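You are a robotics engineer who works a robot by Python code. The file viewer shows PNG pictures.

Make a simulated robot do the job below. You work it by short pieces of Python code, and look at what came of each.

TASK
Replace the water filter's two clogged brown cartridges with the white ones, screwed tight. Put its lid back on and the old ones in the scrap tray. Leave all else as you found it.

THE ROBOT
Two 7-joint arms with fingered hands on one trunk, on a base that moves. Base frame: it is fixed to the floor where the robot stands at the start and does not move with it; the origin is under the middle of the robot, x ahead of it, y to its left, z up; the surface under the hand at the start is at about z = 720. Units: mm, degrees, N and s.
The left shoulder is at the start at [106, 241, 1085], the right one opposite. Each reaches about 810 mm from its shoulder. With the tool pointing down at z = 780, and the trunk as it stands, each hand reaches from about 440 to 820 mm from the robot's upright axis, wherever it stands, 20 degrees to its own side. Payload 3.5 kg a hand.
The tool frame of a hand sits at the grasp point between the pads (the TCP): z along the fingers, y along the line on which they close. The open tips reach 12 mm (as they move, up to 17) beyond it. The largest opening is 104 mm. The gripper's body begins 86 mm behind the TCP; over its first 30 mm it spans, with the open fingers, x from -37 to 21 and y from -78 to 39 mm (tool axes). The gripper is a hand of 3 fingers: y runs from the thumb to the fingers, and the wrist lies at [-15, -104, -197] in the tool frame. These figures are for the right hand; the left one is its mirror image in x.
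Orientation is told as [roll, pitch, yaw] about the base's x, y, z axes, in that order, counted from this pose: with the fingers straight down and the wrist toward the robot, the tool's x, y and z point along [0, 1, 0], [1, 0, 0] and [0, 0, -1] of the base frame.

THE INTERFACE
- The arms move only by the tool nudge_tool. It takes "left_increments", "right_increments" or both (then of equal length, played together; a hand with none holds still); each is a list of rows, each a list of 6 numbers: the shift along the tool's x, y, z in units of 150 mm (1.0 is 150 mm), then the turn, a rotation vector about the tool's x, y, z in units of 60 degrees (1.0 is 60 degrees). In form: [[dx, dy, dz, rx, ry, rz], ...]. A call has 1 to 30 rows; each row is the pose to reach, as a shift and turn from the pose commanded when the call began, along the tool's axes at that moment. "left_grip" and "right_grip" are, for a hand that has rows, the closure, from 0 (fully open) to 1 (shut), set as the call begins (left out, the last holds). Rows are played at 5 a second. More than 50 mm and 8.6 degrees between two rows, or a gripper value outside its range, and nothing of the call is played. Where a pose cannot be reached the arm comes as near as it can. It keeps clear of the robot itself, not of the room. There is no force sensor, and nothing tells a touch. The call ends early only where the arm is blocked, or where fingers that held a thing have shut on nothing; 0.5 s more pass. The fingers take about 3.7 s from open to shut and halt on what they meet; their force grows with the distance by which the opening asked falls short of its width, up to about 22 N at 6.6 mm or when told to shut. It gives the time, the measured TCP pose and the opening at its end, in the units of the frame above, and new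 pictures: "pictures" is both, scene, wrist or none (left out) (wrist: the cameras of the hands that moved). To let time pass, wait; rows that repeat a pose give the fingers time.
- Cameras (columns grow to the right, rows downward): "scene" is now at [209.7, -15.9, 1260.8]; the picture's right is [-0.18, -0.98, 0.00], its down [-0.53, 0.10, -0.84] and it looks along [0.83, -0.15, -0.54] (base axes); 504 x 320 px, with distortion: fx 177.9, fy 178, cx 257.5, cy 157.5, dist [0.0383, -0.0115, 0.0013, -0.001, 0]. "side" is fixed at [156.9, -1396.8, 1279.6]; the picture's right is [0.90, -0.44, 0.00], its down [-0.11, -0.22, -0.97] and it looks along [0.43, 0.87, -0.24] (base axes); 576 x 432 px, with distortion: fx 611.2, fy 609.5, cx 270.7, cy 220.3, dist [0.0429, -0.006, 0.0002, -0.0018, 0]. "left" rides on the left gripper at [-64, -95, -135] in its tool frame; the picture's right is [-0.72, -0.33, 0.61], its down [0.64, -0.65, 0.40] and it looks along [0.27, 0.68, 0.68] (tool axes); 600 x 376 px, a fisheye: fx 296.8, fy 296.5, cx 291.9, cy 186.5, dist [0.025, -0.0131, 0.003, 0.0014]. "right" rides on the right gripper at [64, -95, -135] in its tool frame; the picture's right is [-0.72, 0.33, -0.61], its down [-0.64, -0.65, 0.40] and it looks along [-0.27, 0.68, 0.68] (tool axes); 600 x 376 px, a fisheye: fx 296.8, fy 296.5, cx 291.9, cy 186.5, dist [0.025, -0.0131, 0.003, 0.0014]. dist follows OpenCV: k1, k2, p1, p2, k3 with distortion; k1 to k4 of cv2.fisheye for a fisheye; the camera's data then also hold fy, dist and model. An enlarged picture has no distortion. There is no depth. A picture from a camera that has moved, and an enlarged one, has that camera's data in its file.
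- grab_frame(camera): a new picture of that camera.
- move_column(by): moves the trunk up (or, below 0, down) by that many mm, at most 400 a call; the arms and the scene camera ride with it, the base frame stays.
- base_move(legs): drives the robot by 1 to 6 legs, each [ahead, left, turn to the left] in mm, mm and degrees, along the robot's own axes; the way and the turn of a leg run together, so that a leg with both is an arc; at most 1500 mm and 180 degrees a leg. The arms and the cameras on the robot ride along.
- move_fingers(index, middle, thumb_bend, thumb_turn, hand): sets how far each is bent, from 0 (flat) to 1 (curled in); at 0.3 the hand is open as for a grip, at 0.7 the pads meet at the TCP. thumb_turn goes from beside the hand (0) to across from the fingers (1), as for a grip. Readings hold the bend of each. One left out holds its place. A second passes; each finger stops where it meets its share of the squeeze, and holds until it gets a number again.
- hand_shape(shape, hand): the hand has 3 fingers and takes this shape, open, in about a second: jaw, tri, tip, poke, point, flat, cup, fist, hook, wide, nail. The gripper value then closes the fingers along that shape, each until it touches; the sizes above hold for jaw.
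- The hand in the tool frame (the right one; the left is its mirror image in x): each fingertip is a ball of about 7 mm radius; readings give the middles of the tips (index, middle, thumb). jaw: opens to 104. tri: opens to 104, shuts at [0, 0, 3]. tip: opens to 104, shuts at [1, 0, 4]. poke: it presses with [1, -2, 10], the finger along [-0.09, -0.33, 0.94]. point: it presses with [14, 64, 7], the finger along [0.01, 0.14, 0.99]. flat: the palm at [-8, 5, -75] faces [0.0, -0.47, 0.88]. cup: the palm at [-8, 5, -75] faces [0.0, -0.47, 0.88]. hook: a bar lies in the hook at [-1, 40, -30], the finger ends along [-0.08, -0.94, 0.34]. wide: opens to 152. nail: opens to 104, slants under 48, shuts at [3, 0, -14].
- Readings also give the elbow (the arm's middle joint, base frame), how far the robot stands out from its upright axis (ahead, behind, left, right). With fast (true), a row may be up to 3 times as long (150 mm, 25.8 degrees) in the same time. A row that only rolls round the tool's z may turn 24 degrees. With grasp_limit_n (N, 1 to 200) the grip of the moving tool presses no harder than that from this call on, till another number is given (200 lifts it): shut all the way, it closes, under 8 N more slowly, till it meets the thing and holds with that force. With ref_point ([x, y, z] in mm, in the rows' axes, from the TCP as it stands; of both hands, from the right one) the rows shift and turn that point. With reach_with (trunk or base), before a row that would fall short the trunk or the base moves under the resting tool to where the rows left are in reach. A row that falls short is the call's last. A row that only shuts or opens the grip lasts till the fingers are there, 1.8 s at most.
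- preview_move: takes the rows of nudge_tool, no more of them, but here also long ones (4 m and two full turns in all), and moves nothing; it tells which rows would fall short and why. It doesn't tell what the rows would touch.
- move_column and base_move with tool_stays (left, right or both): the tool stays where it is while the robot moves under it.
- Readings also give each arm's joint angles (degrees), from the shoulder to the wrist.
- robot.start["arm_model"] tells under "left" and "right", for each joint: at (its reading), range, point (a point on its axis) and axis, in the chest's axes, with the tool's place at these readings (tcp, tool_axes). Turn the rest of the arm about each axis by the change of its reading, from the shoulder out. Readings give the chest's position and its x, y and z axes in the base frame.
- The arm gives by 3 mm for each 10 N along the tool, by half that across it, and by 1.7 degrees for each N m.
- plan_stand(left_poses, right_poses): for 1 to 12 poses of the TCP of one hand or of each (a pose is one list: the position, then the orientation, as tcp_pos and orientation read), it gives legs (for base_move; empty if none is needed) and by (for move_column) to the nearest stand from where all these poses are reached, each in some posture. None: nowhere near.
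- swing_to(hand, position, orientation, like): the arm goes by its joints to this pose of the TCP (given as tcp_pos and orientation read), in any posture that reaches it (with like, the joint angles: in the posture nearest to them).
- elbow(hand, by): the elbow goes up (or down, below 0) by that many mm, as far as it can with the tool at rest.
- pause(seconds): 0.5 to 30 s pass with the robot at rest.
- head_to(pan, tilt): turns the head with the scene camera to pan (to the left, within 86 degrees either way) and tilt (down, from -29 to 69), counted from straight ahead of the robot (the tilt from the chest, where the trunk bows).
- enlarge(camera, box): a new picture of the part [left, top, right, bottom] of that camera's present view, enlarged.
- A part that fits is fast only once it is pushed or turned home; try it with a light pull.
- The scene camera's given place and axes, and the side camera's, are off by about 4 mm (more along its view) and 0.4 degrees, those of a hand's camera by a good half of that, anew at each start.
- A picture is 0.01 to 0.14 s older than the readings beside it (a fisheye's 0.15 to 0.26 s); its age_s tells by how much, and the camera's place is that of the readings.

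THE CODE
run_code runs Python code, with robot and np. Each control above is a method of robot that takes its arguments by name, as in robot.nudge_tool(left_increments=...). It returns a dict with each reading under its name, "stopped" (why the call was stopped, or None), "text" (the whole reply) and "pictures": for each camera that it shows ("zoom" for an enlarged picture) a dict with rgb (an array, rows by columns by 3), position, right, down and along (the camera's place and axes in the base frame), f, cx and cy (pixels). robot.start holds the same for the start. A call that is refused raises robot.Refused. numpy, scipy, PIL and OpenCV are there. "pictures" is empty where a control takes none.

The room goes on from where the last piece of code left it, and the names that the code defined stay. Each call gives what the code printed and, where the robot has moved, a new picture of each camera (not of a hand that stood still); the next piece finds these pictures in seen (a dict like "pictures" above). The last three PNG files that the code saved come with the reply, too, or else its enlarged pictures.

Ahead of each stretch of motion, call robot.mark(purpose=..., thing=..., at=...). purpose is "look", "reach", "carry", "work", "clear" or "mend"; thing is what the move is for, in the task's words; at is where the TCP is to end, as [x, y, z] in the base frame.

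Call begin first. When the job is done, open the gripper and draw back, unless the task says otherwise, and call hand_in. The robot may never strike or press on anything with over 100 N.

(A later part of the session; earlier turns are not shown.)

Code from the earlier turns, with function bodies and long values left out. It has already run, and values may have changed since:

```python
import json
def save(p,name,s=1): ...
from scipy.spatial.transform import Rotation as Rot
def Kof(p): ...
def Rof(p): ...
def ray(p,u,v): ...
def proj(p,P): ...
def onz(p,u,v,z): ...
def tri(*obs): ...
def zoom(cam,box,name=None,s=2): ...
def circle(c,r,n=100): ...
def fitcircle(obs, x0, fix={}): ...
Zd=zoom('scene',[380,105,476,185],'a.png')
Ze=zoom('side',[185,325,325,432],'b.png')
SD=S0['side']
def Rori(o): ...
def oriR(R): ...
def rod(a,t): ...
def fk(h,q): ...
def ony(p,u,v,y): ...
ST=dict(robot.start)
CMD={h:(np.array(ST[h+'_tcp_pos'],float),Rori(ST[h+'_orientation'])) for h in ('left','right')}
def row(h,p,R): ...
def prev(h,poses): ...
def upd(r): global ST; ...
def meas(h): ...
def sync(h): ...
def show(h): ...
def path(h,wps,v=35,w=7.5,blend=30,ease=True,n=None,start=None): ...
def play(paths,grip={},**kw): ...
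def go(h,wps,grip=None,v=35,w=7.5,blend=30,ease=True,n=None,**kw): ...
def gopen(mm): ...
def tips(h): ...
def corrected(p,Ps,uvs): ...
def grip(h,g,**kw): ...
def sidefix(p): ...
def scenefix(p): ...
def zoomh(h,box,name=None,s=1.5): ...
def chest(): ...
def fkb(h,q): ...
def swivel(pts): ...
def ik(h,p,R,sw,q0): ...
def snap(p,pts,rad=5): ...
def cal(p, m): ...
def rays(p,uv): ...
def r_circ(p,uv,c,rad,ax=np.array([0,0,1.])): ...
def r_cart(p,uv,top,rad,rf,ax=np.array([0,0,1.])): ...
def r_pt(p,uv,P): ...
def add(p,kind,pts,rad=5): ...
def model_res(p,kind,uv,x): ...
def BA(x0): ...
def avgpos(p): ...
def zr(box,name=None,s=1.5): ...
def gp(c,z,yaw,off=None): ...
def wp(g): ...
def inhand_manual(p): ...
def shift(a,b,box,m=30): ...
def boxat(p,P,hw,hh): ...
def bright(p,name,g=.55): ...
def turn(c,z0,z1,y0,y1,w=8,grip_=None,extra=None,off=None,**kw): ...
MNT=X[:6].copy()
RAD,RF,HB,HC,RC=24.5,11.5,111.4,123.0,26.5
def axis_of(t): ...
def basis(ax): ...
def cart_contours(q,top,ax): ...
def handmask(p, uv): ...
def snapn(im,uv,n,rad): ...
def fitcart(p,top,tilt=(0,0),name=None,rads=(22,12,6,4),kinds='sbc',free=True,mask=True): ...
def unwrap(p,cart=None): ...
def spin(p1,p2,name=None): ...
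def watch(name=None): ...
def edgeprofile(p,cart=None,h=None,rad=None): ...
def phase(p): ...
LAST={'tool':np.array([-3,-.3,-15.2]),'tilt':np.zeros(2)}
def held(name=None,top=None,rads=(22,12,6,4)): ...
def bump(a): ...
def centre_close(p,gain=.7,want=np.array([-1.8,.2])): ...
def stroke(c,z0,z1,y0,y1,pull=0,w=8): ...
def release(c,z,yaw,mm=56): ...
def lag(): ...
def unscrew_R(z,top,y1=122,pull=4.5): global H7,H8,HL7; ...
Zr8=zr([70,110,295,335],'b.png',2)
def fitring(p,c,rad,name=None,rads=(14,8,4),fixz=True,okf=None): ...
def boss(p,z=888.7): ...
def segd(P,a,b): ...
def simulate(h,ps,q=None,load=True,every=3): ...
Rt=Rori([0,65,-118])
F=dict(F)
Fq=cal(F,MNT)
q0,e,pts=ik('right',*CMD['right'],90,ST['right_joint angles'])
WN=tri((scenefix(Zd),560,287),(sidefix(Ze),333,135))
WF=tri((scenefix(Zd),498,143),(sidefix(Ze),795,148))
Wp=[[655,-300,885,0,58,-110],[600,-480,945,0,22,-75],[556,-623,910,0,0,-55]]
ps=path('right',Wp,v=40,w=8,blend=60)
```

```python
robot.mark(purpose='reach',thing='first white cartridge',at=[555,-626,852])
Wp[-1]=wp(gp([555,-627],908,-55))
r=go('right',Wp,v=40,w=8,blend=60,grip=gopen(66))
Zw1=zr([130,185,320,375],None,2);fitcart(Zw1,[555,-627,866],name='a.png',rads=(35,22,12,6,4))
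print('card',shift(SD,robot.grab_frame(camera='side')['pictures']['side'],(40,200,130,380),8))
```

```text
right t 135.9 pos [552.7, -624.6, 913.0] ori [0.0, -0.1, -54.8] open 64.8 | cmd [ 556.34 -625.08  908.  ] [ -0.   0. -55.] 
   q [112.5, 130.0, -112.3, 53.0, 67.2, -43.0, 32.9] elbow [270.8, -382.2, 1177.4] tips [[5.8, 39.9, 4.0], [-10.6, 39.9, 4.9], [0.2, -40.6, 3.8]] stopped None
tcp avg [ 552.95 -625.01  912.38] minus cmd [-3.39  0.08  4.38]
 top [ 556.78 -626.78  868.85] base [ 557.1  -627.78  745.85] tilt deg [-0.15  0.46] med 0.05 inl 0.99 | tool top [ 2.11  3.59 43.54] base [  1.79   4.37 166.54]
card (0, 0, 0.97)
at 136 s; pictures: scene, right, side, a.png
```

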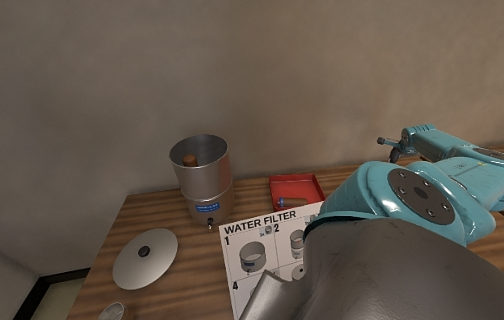

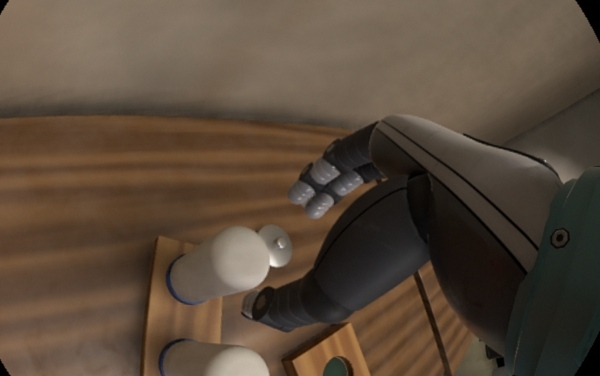

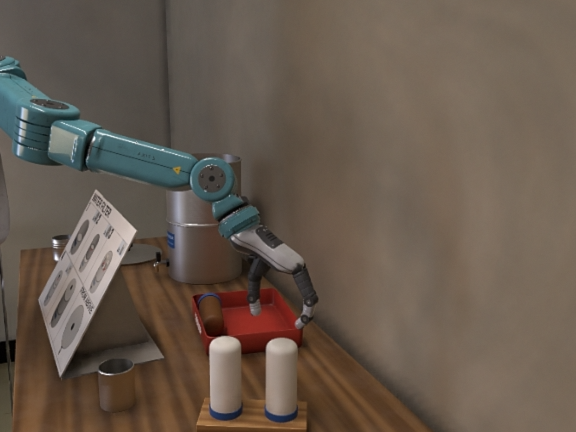

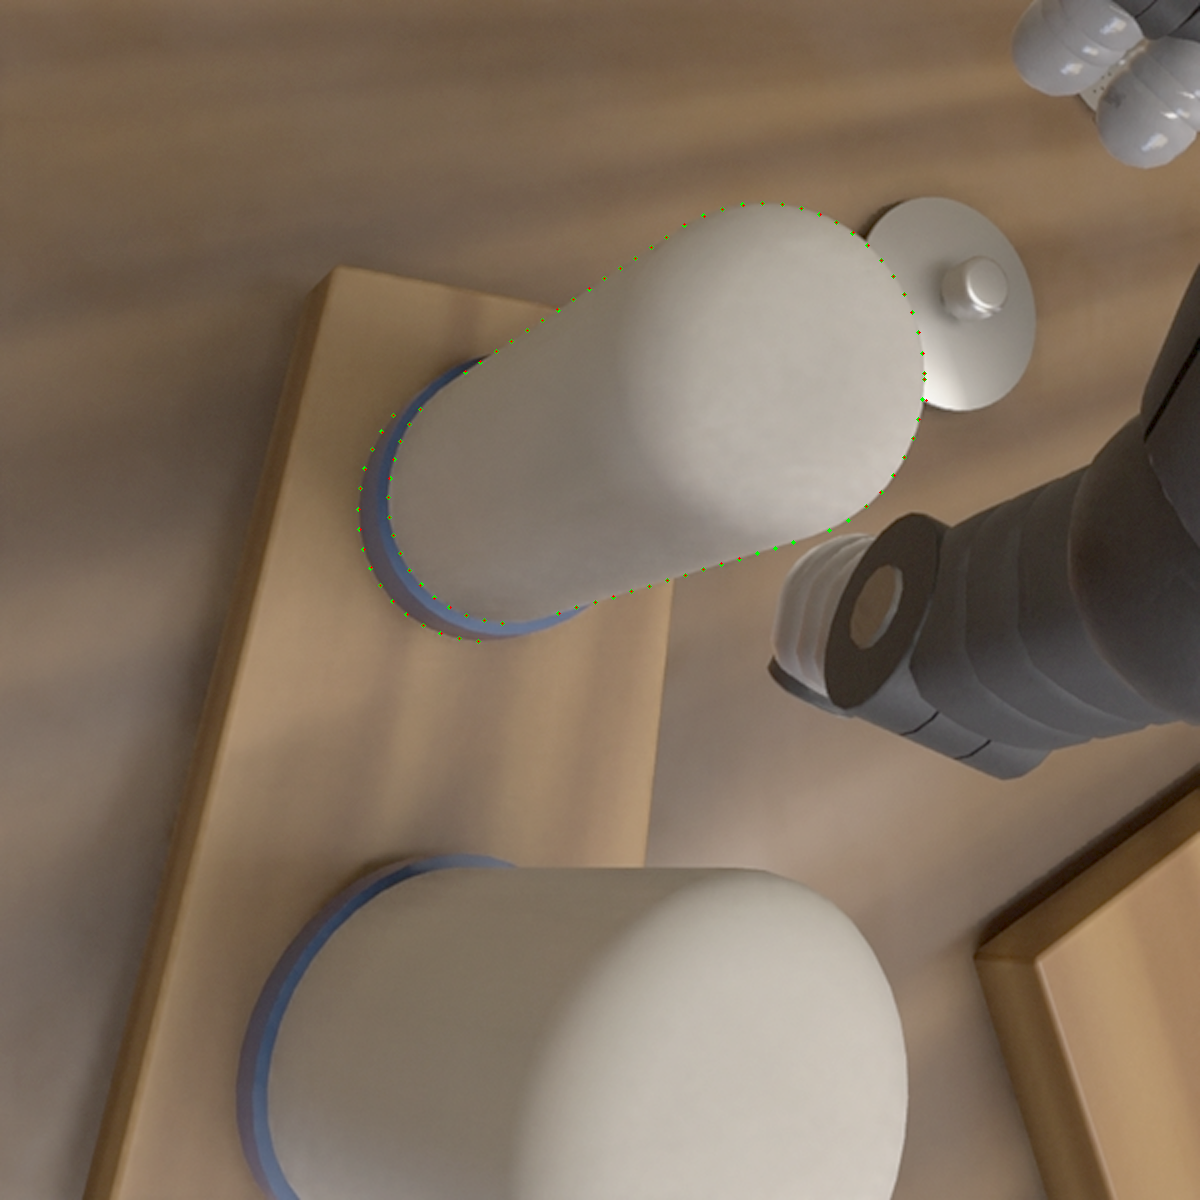

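```python
import re
def cmdtips(h,d=(0,0,0)):
    t=robot.preview_move(**{h+'_increments':[list(np.array(d)/150)+[0,0,0]]})['text']
    return np.array(json.loads(re.search(r'\(base frame\): (\[\[.*\]\])',t).group(1)))
def checkcmd(h,fix=False):
    T=np.array(ST[h+'_fingertips']).mean(0);D=np.array([[0,0,0],[600.3,0,0],[0,-600.6,0],[0,0,-600.3]]);Q=np.array([cmdtips(h,d).mean(0) for d in D])
    R=Rot.align_vectors(Q-Q.mean(0),D-D.mean(0))[0].as_matrix();p=(Q-(D+T)@R.T).mean(0)
    print('robot cmd',p,oriR(R),'mine',CMD[h][0],oriR(CMD[h][1]))
    if fix: CMD[h]=(p,R)
checkcmd('right');print(ST['chest position'])
```

```text
robot cmd [ 556.12 -624.8   908.48] [  0.     0.   -55.02] mine [ 556.34 -625.08  908.  ] [ -0.   0. -55.]
[45.6, 77.5, 1238.4]
at 136 s; pictures: scene, side
```

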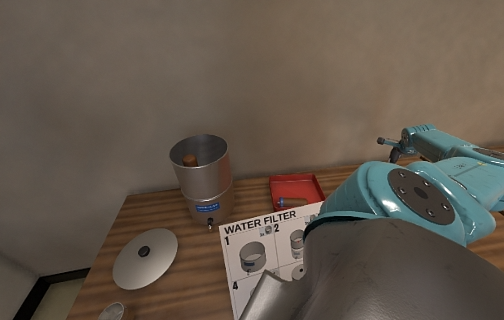

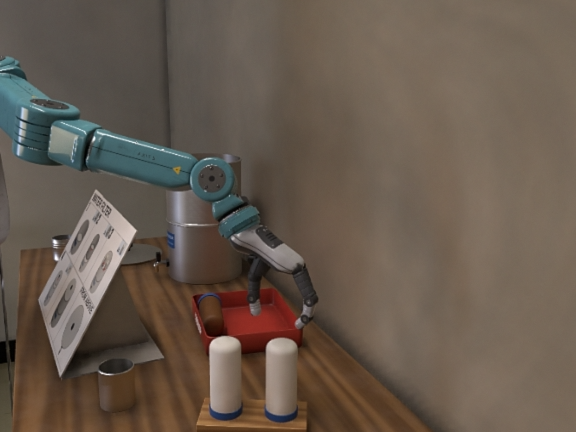

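```python
cw=np.array([556.8+1.5,-626.8])
r=go('right',[wp(gp(cw,885,-55)),wp(gp(cw,852.5,-55))],v=20,blend=10)
Hw=held('a.png',top=[556.8,-626.8,868.8],rads=(30,20,12,6,4))
```

```text
right t 137.4 pos [560.2, -624.8, 855.1] ori [-0.1, -0.1, -54.8] open 64.8 | cmd [ 559.64 -624.88  852.5 ] [  0.   0. -55.] 
   q [125.4, 127.0, -123.3, 41.5, 66.9, -36.9, 28.5] elbow [295.0, -362.5, 1143.2] tips [[5.8, 39.9, 4.0], [-10.6, 39.9, 4.9], [0.2, -40.6, 3.8]] stopped None
tcp avg [ 559.75 -623.57  854.54] minus cmd [0.11 1.31 2.04]
 top [ 556.98 -623.54  870.4 ] base [ 557.58 -625.81  747.42] tilt deg [-0.28  1.06] med 0.03 inl 1.0 | tool top [ -2.27  -1.6  -15.86] base [ -2.88   0.39 107.12]
 facet phase world 0.9  in hand 5.7  amp 0.044  yaw -54.8
at 137 s; pictures: scene, right, side, a.png
```

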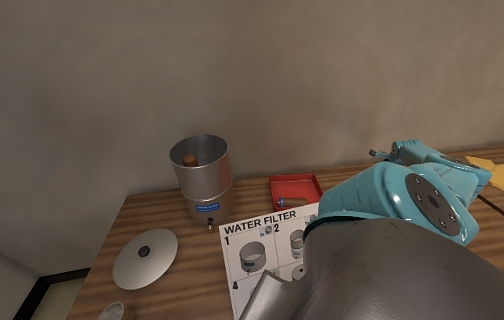

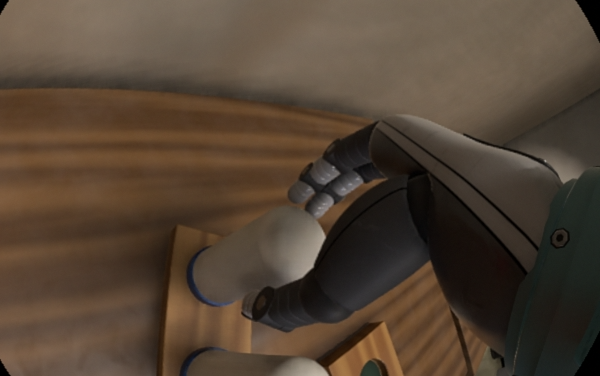

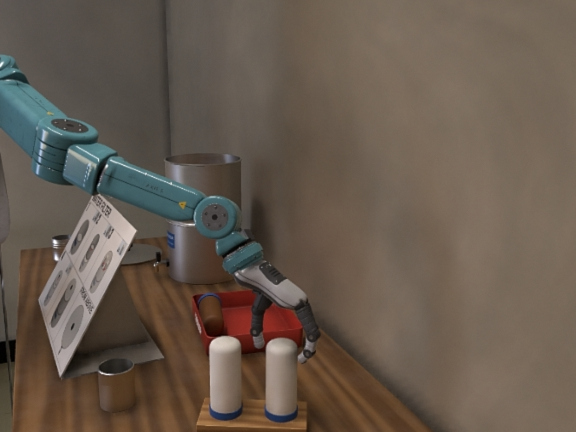

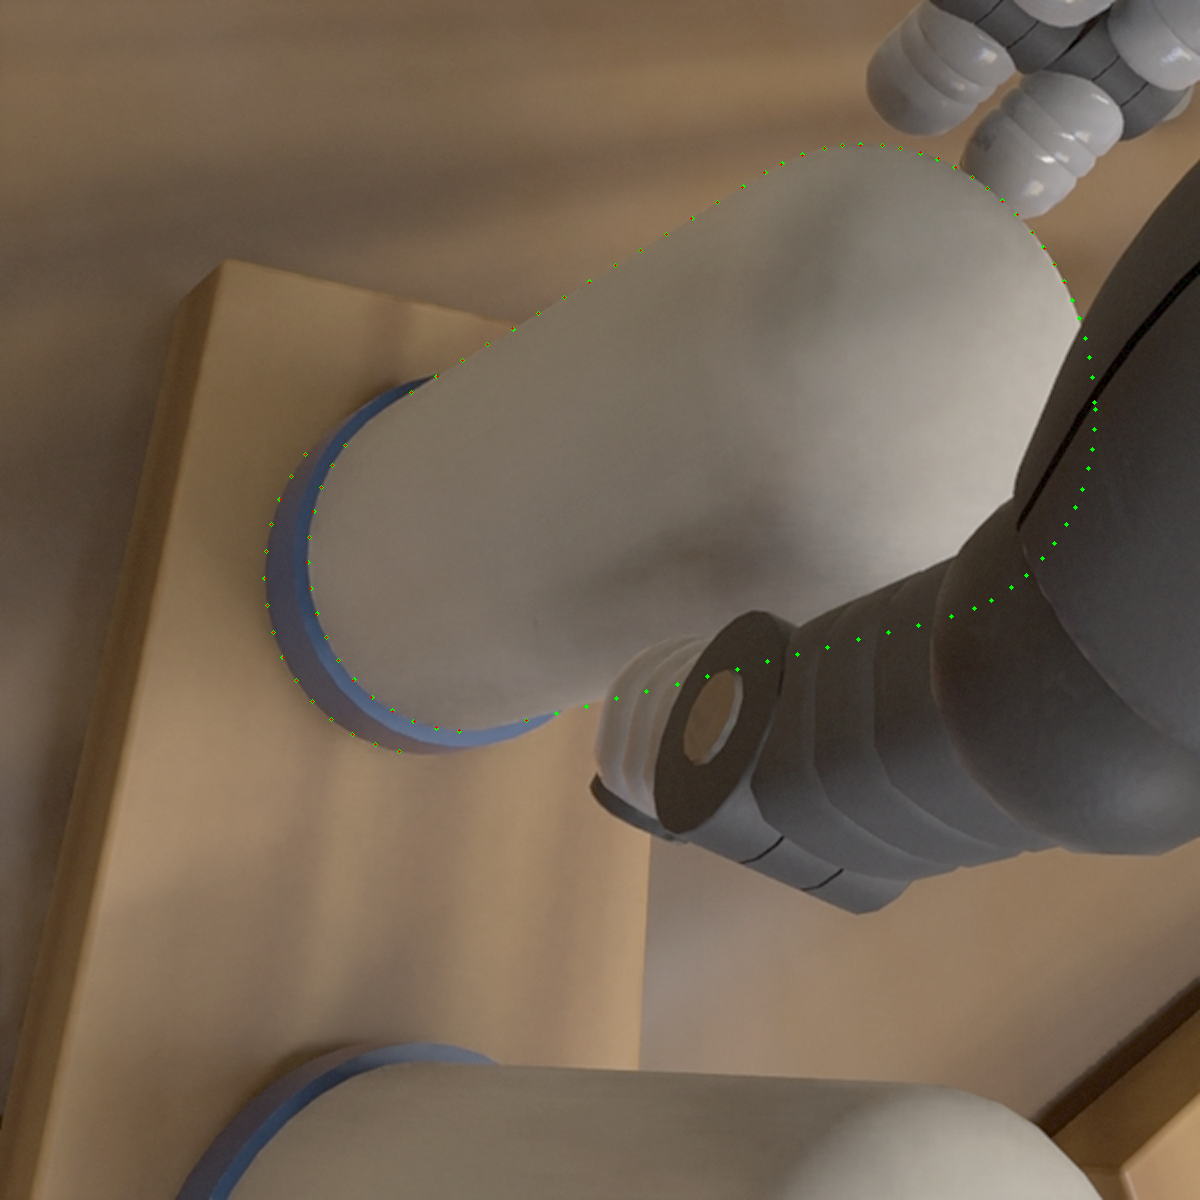

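```python
r=grip('right',1.0)
robot.mark(purpose='carry',thing='first white cartridge',at=[702,82,1007])
r=go('right',[wp(gp(cw,900,-55))],v=16)
Hw2=held('a.png')
Wp=[[590,-500,1030,0,0,-42],[665,-120,1195,0,0,0],[692,40,1200,0,0,18],wp(gp([702.5,85],1170,28))]
ps=path('right',Wp,v=44,w=8,blend=60);simulate('right',ps,every=2)
print(robot.preview_move(right_increments=[row('right',*x) for x in ps])['text'])
```

```text
right t 139.0 pos [560.3, -624.9, 854.6] ori [-0.1, -0.1, -54.8] open 40.5 | cmd [ 559.64 -624.88  852.5 ] [  0.   0. -55.] 
   q [125.6, 126.9, -123.4, 41.4, 66.9, -36.9, 28.5] elbow [295.0, -362.5, 1143.2] tips [[7.1, 26.4, 3.5], [-10.6, 27.9, 4.2], [-0.1, -27.6, 3.4]] stopped None
right t 140.4 pos [560.6, -624.8, 899.9] ori [0.0, -0.1, -54.8] open 38.5 | cmd [ 559.64 -624.88  900.  ] [  0.   0. -55.] 
   q [115.4, 128.5, -114.6, 50.2, 66.9, -42.0, 32.4] elbow [279.4, -378.3, 1171.3] tips [[6.5, 25.8, 3.1], [-11.5, 27.9, 4.5], [-0.1, -27.6, 3.4]] stopped None
tcp avg [ 561.   -624.86  900.53] minus cmd [1.36 0.03 0.53]
 top [ 557.18 -625.23  915.54] base [ 559.13 -626.04  792.56] tilt deg [-0.91  0.38] med 0.06 inl 1.0 | tool top [ -3.34  -1.87 -15.01] base [ -2.2   -0.3  107.98]
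 facet phase world 0.4  in hand 5.2  amp 0.033  yaw -54.8
0 [ 562. -613.  912.] q [ 112.  130. -112.   56.   65.  -44.   36.] err 0 elb [ 267. -381. 1177.] card 156 filt 407 wall 150
2 [ 575. -561.  967.] q [ 103.  135. -103.   76.   63.  -51.   42.] err 0 elb [ 238. -389. 1208.] card 179 filt 407 wall 138
4 [ 590. -500. 1023.] q [ 97. 137. -93.  90.  64. -59.  45.] err 0 elb [ 227. -391. 1232.] card 183 filt 407 wall 126
6 [ 605. -426. 1062.] q [ 94. 136. -86. 102.  66. -66.  47.] err 0 elb [ 230. -390. 1246.] card 169 filt 375 wall 114
8 [ 620. -349. 1095.] q [ 91. 132. -78. 110.  69. -71.  49.] err 0 elb [ 251. -389. 1256.] card 180 filt 332 wall 102
10 [ 635. -272. 1129.] q [ 90. 125. -70. 114.  71. -78.  50.] err 0 elb [ 289. -382. 1263.] card 195 filt 274 wall 92
12 [ 650. -195. 1162.] q [ 88. 114. -60. 115.  73. -86.  51.] err 0 elb [ 343. -364. 1264.] card 212 filt 195 wall 82
14 [ 665. -117. 1190.] q [ 87.  99. -52. 112.  72. -94.  49.] err 0 elb [ 407. -327. 1258.] card 194 filt 121 wall 74
16 [ 680.  -34. 1198.] q [ 88.  85. -50. 107.  69. -98.  47.] err 0 elb [ 462. -273. 1248.] card 188 filt 47 wall 69
18 [ 694.   48. 1193.] q [ 89.  71. -51. 100.  66. -96.  42.] err 0 elb [ 497. -214. 1240.] card 187 filt 21 wall 65
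20 [ 701.   87. 1170.] q [ 87.  67. -53.  96.  66. -90.  36.] err 0 elb [ 506. -195. 1232.] card 181 filt 38 wall 65
every row is in reach
right fingertips at the last pose, as now bent (base frame): [[721.0, 104.0, 1166.0], [730.0, 89.0, 1166.0], [676.0, 73.0, 1167.0]]
at 140 s; pictures: scene, right, side, a.png
```

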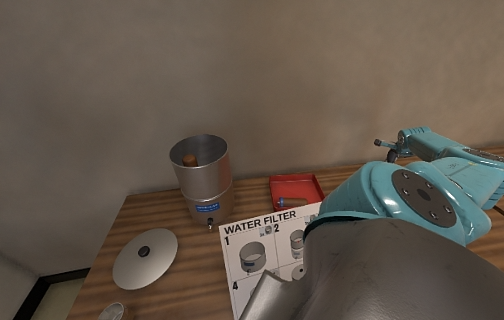

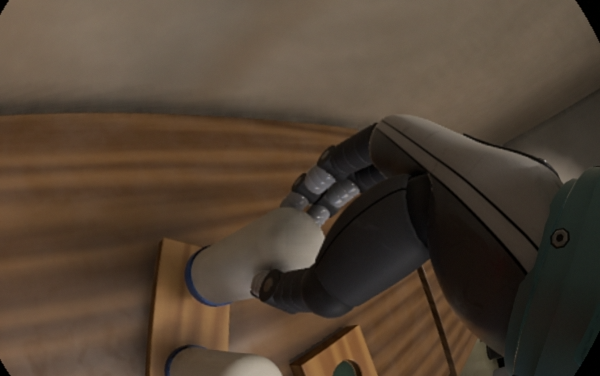

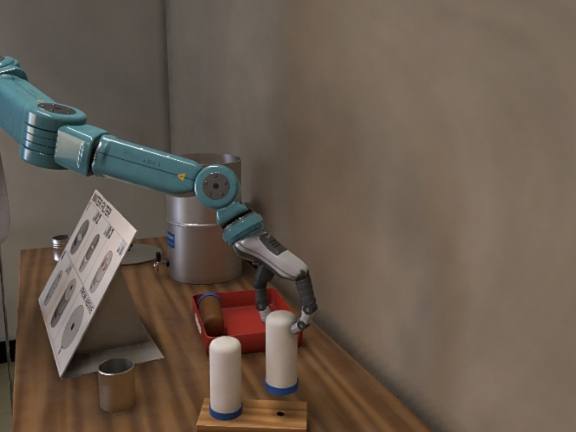

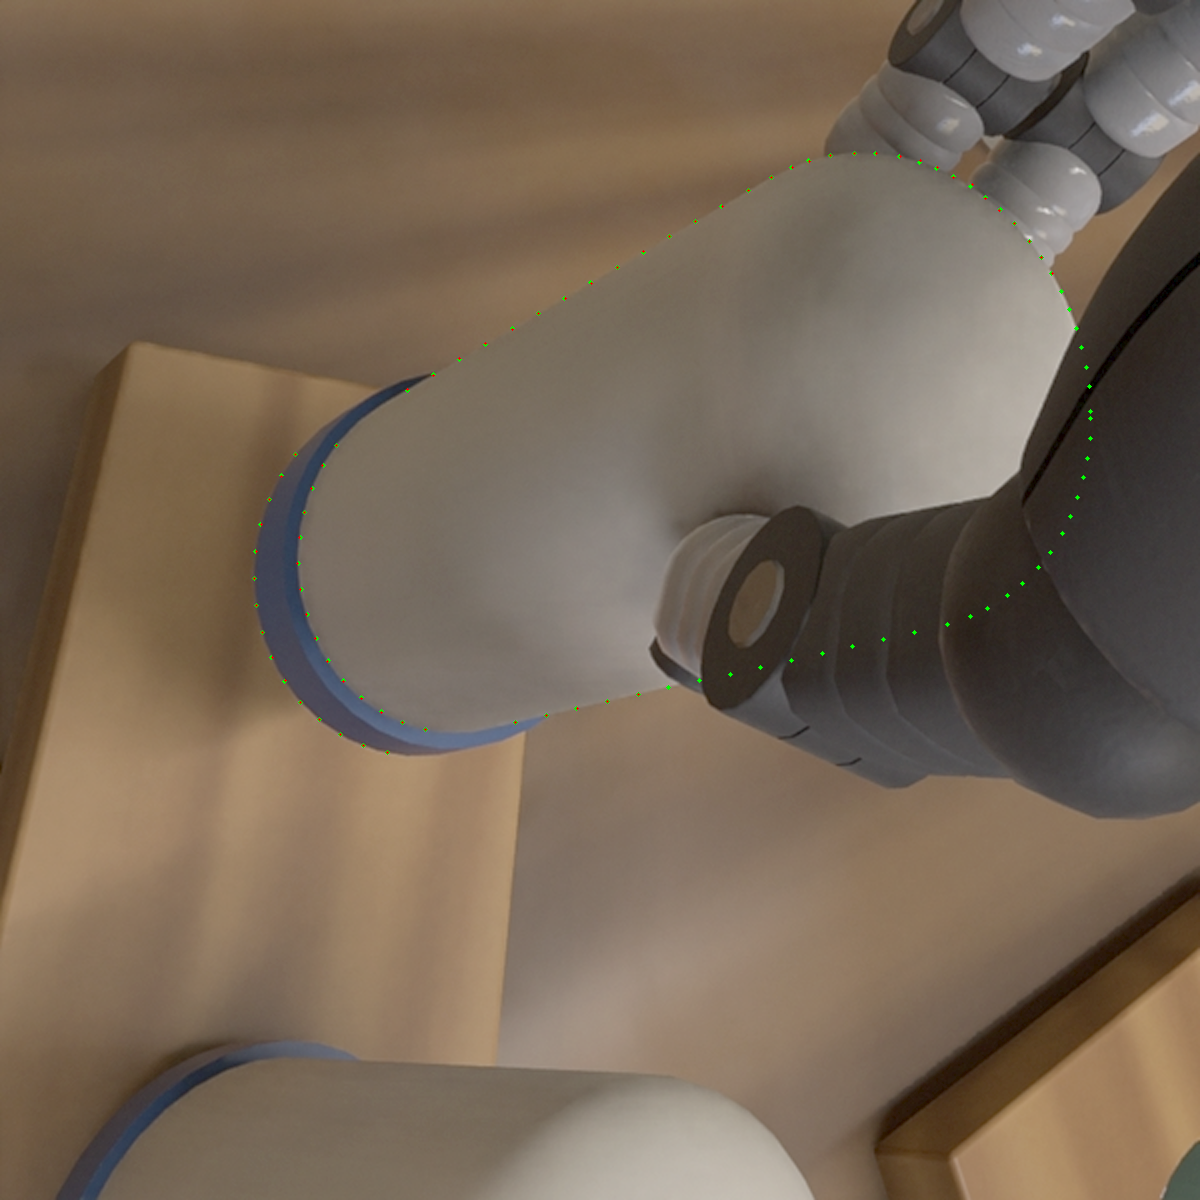

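```python
r=play({'right':ps})
Hw3=held('a.png')
Zr9=zr([70,110,295,335],'b.png',2)
Zd12=sidefix(zoom('side',[150,95,246,167]))
fitcart(Zd12,Hw3['cart'][0],name='c.png',rads=(30,15,8,4),mask=False)
```

```text
right t 145.0 pos [700.2, 87.5, 1169.4] ori [-0.2, 0.2, 28.2] open 38.5 | cmd [ 700.76   86.57 1170.  ] [ 0.  0. 28.] 
   q [86.6, 67.6, -53.2, 96.6, 65.8, -89.5, 35.7] elbow [507.3, -194.6, 1234.0] tips [[6.5, 26.2, 3.9], [-9.5, 27.4, 3.8], [-0.1, -29.5, 2.5]] stopped None
tcp avg [ 701.09   88.03 1168.65] minus cmd [ 0.33  1.46 -1.35]
 top [ 700.98   84.37 1183.79] base [ 702.2    85.01 1060.8 ] tilt deg [-0.57 -0.3 ] med 0.06 inl 1.0 | tool top [ -3.22  -1.87 -15.13] base [ -2.81  -0.06 107.86]
 facet phase world 4.6  in hand 6.4  amp 0.041  yaw 28.2
tcp avg [ 701.09   88.03 1168.65] minus cmd [ 0.33  1.46 -1.35]
 top [ 706.17   88.42 1179.59] base [ 706.42   90.9  1056.61] tilt deg [-0.12 -1.16] med 0.05 inl 0.98
at 145 s; pictures: scene, right, side, a.png, b.png, c.png
```

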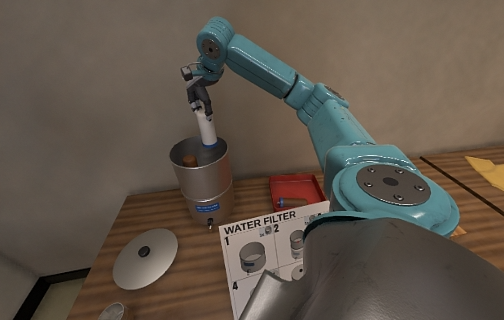

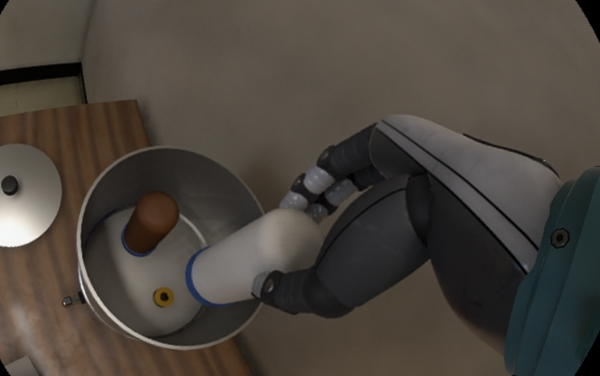

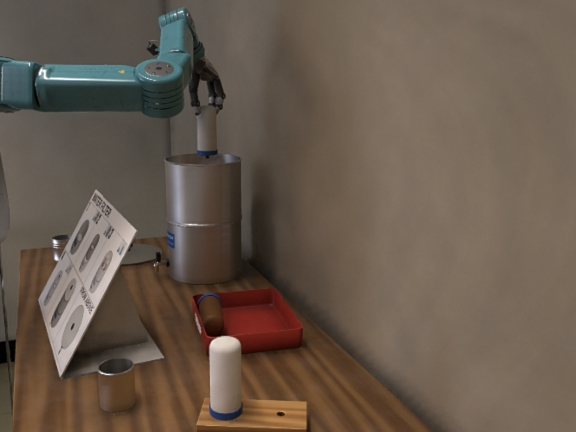

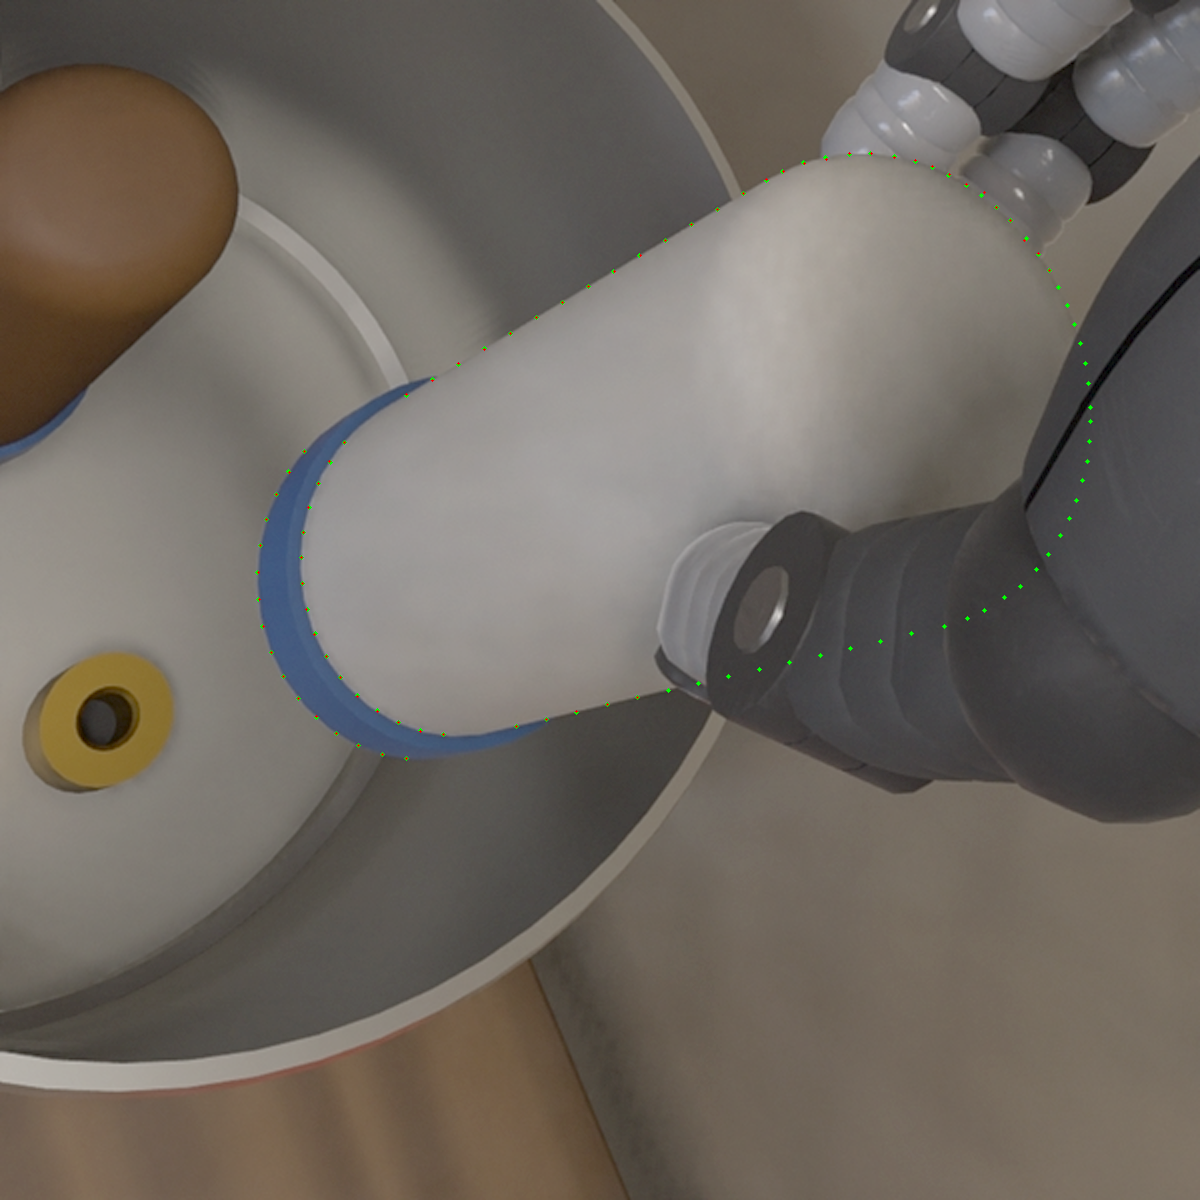

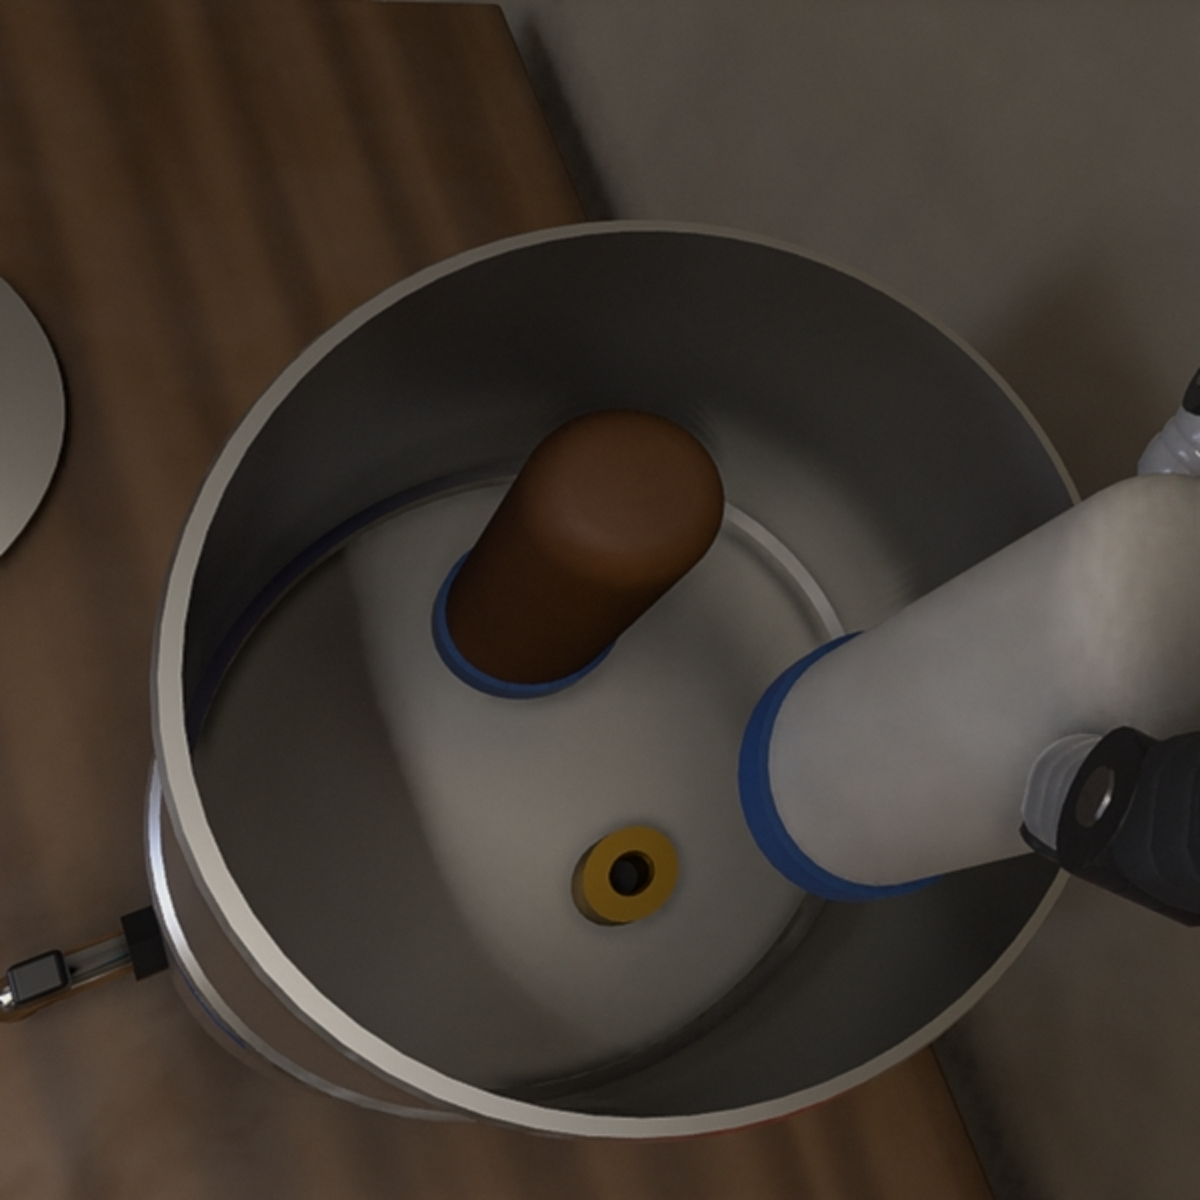

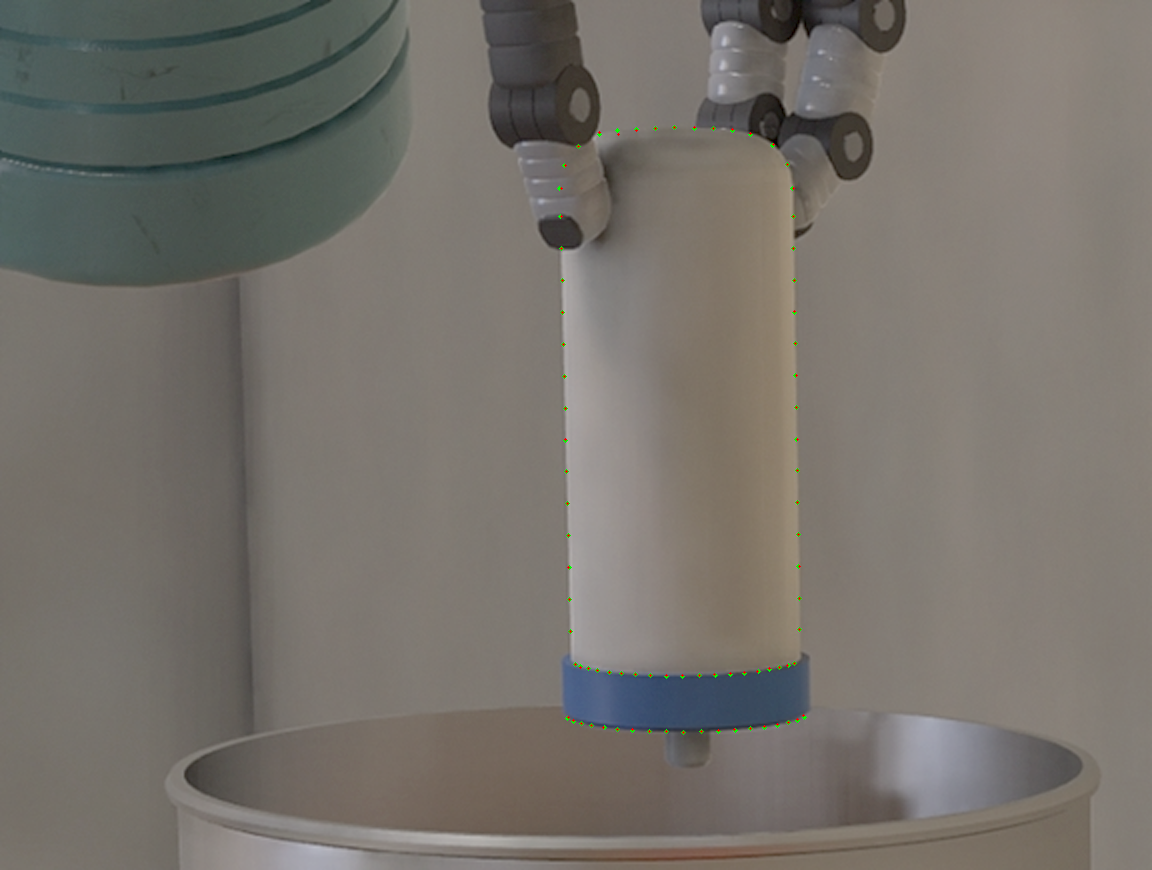

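```python
tl,al=fitcart(Zr9,[709,170,1011]);bl=tl-al*HC
sk=fitring(Zr9,onz(cal(Zr9,MNT),631,873,bl[2]),6.7,rads=(4,3))[:3];print('socket',sk,'rel. left base',sk-bl)
tl8,al8=Zr8['cart'];bl8=tl8-al8*HC;sk8=fitring(Zr8,onz(cal(Zr8,MNT),647,880,bl8[2]),6.7,rads=(4,3))[:3];print('socket',sk8,'rel',sk8-bl8)
REL=((sk-bl)+(sk8-bl8))/2
OFFW=np.array([-2.8,0,0])
SK=(sk+sk8)[:2]/2
r=go('right',[wp(gp(SK+[0,-.8],1016,32,OFFW))],v=22)
def align(ref):
    global Hh,HR
    Hh=held('a.png');t,R=Hh['tcp']
    F=dict(robot.grab_frame(camera='right')['pictures']['right']);u,v=proj(F,np.array(ref)-[0,0,45])[0]
    u=np.clip(u,95,505);v=np.clip(v,95,281)
    HR=zr([u-95,v-95,u+95,v+95],None,2);tl,al=fitcart(HR,ref,name='b.png');phase(HR)
    return Hh['cart'][0]-Hh['cart'][1]*HC,tl-al*HC
bh,bl=align([709.5,170,1011.5]);print('base minus socket',bh-(bl+REL))
```

```text
top [ 707.81  171.7  1008.33] base [708.05 171.01 885.33] tilt deg [-0.11  0.32] med 0.0 inl 1.0 | tool top [ 71.12  46.03 159.91] base [ 70.83  46.34 282.91]
 ring [703.05  82.68 885.33   6.6 ] med 0.01
socket [703.05  82.68 885.33] rel. left base [ -5.   -88.33   0.  ]
 ring [703.14  81.85 886.94   6.59] med 0.02
socket [703.14  81.85 886.94] rel [ -6.12 -88.17   0.  ]
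right t 147.2 pos [702.0, 82.4, 1016.5] ori [0.0, -0.2, 32.0] open 38.1 | cmd [ 701.61   83.84 1016.  ] [ 0.  0. 32.] 
   q [65.4, 74.3, -58.2, 101.7, 60.0, -64.0, 39.7] elbow [483.1, -231.7, 1194.8] tips [[5.7, 25.1, 3.3], [-9.5, 27.4, 3.8], [-0.1, -29.5, 2.5]] stopped None
tcp avg [ 701.74   83.66 1016.97] minus cmd [ 0.13 -0.18  0.97]
 top [ 700.87   79.81 1031.49] base [702.79  81.82 908.52] tilt deg [-0.89 -0.94] med 0.05 inl 0.96 | tool top [ -2.8   -2.73 -14.54] base [ -2.12  -0.46 108.44]
 facet phase world 7.9  in hand 5.9  amp 0.034  yaw 32.0
tcp avg [ 701.74   83.66 1016.97] minus cmd [ 0.13 -0.18  0.97]
 top [ 708.35  169.27 1010.82] base [708.7  169.34 887.82] tilt deg [-0.16 -0.03] med 0.01 inl 1.0 | tool top [69.1  50.95  6.32] base [ 68.97  50.85 129.32]
 facet phase world 6.2  in hand 4.2  amp 0.039  yaw 32.0
base minus socket [-0.34  0.73 20.7 ]
at 147 s; pictures: scene, right, side, a.png, b.png
```

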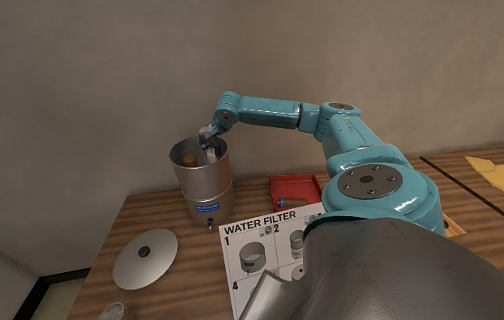

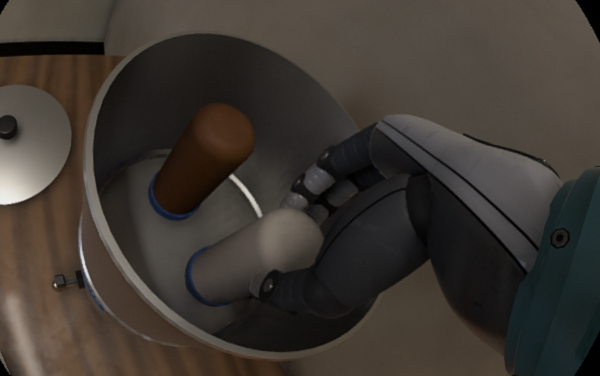

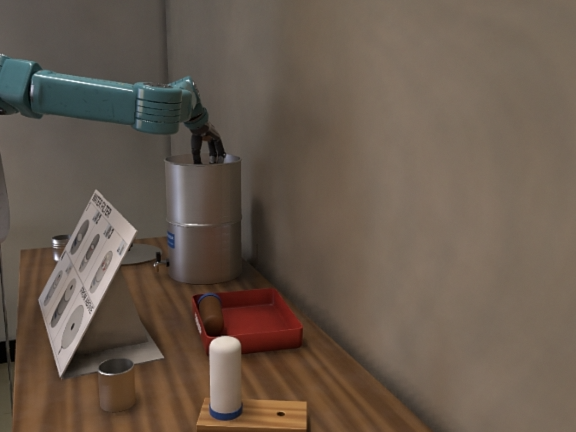

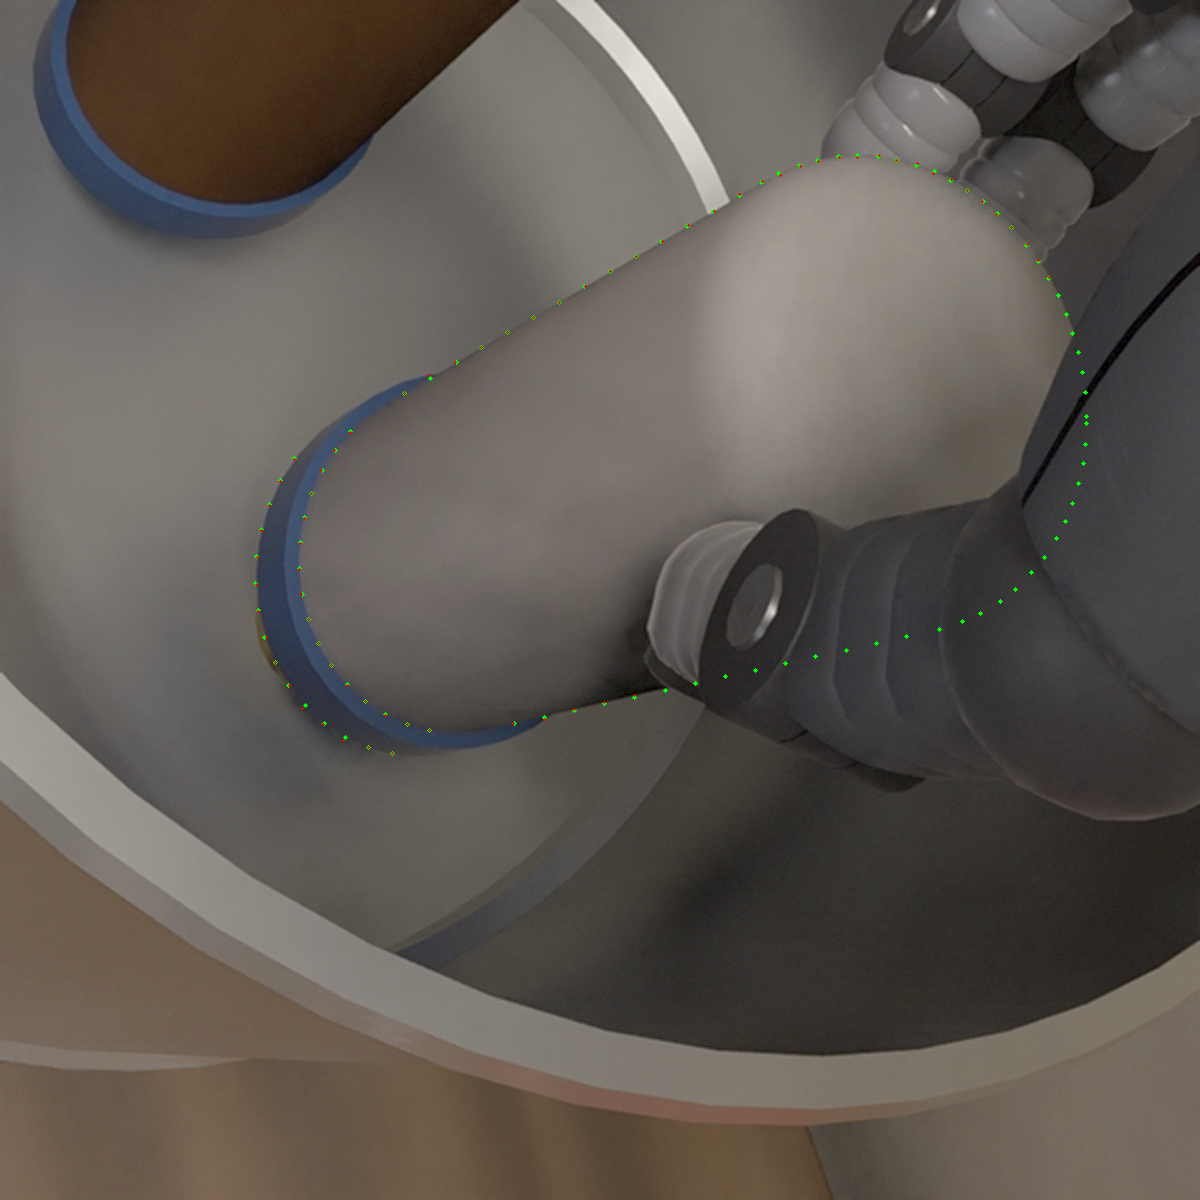

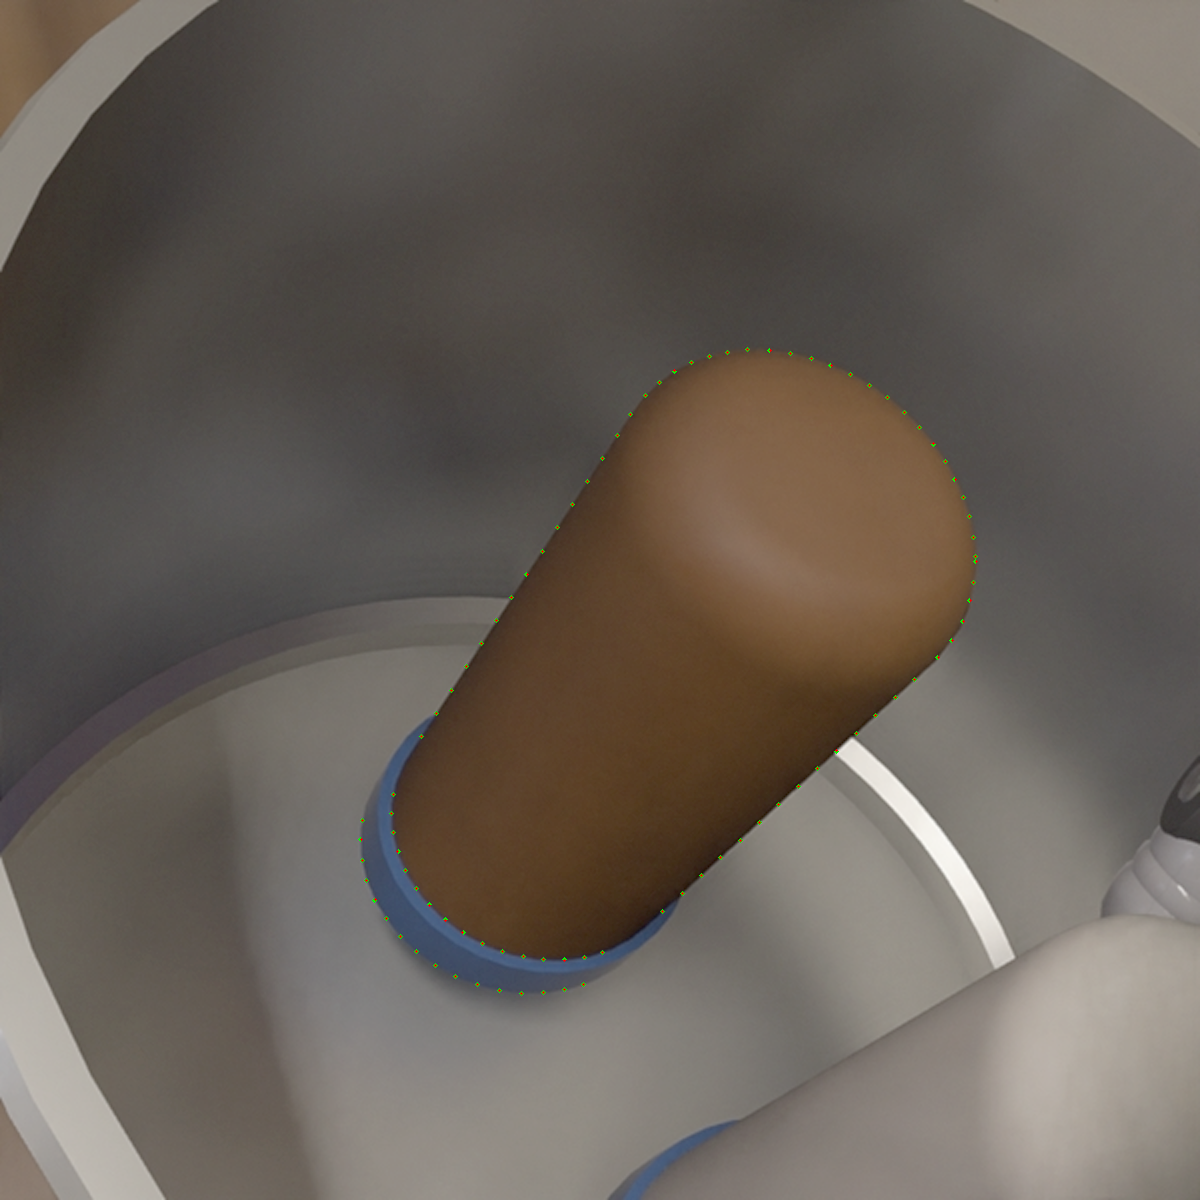

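```python
CR=SK+[0.1,-1.4]
r=go('right',[wp(gp(CR,1002.8,32,OFFW))],v=5)
bh,bl=align([709,169.5,1011]);print('base minus socket',bh-(bl+REL));_=watch()
```

```text
right t 148.4 pos [702.0, 82.8, 1006.3] ori [0.0, -0.2, 32.0] open 38.1 | cmd [ 701.71   83.24 1002.8 ] [ 0.  0. 32.] 
   q [64.2, 74.0, -58.5, 101.2, 59.1, -62.5, 40.1] elbow [486.2, -230.4, 1197.0] tips [[7.6, 25.8, 3.7], [-9.5, 27.4, 3.8], [0.8, -29.1, 2.5]] stopped None
tcp avg [ 701.89   83.61 1006.37] minus cmd [0.18 0.37 3.57]
 top [ 701.08   80.19 1021.06] base [701.94  80.28 898.06] tilt deg [-0.4  -0.04] med 0.06 inl 0.97 | tool top [ -2.47  -2.44 -14.7 ] base [ -2.85  -2.09 108.3 ]
 facet phase world 7.6  in hand 5.6  amp 0.033  yaw 32.0
tcp avg [ 701.89   83.61 1006.37] minus cmd [0.18 0.37 3.57]
 top [ 708.13  168.31 1011.38] base [708.29 168.41 888.38] tilt deg [-0.07 -0.05] med 0.01 inl 1.0 | tool top [68.52 50.2  -4.84] base [ 68.53  49.95 118.16]
 facet phase world 6.3  in hand 4.3  amp 0.024  yaw 32.0
base minus socket [-0.78  0.12  9.68]
side px(0.33mm): tap (0, 0, 0.98) label (0, 0, 1.0) rimL (2, 0, 0.94) rimR (2, 0, 0.98)
scene px(0.65mm): label (0, 0, 0.93) Lcart (2, 3, 0.93) rimL (2, 0, 0.98) rimF (1, 0, 0.99)
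at 148 s; pictures: scene, right, side, a.png, b.png
```

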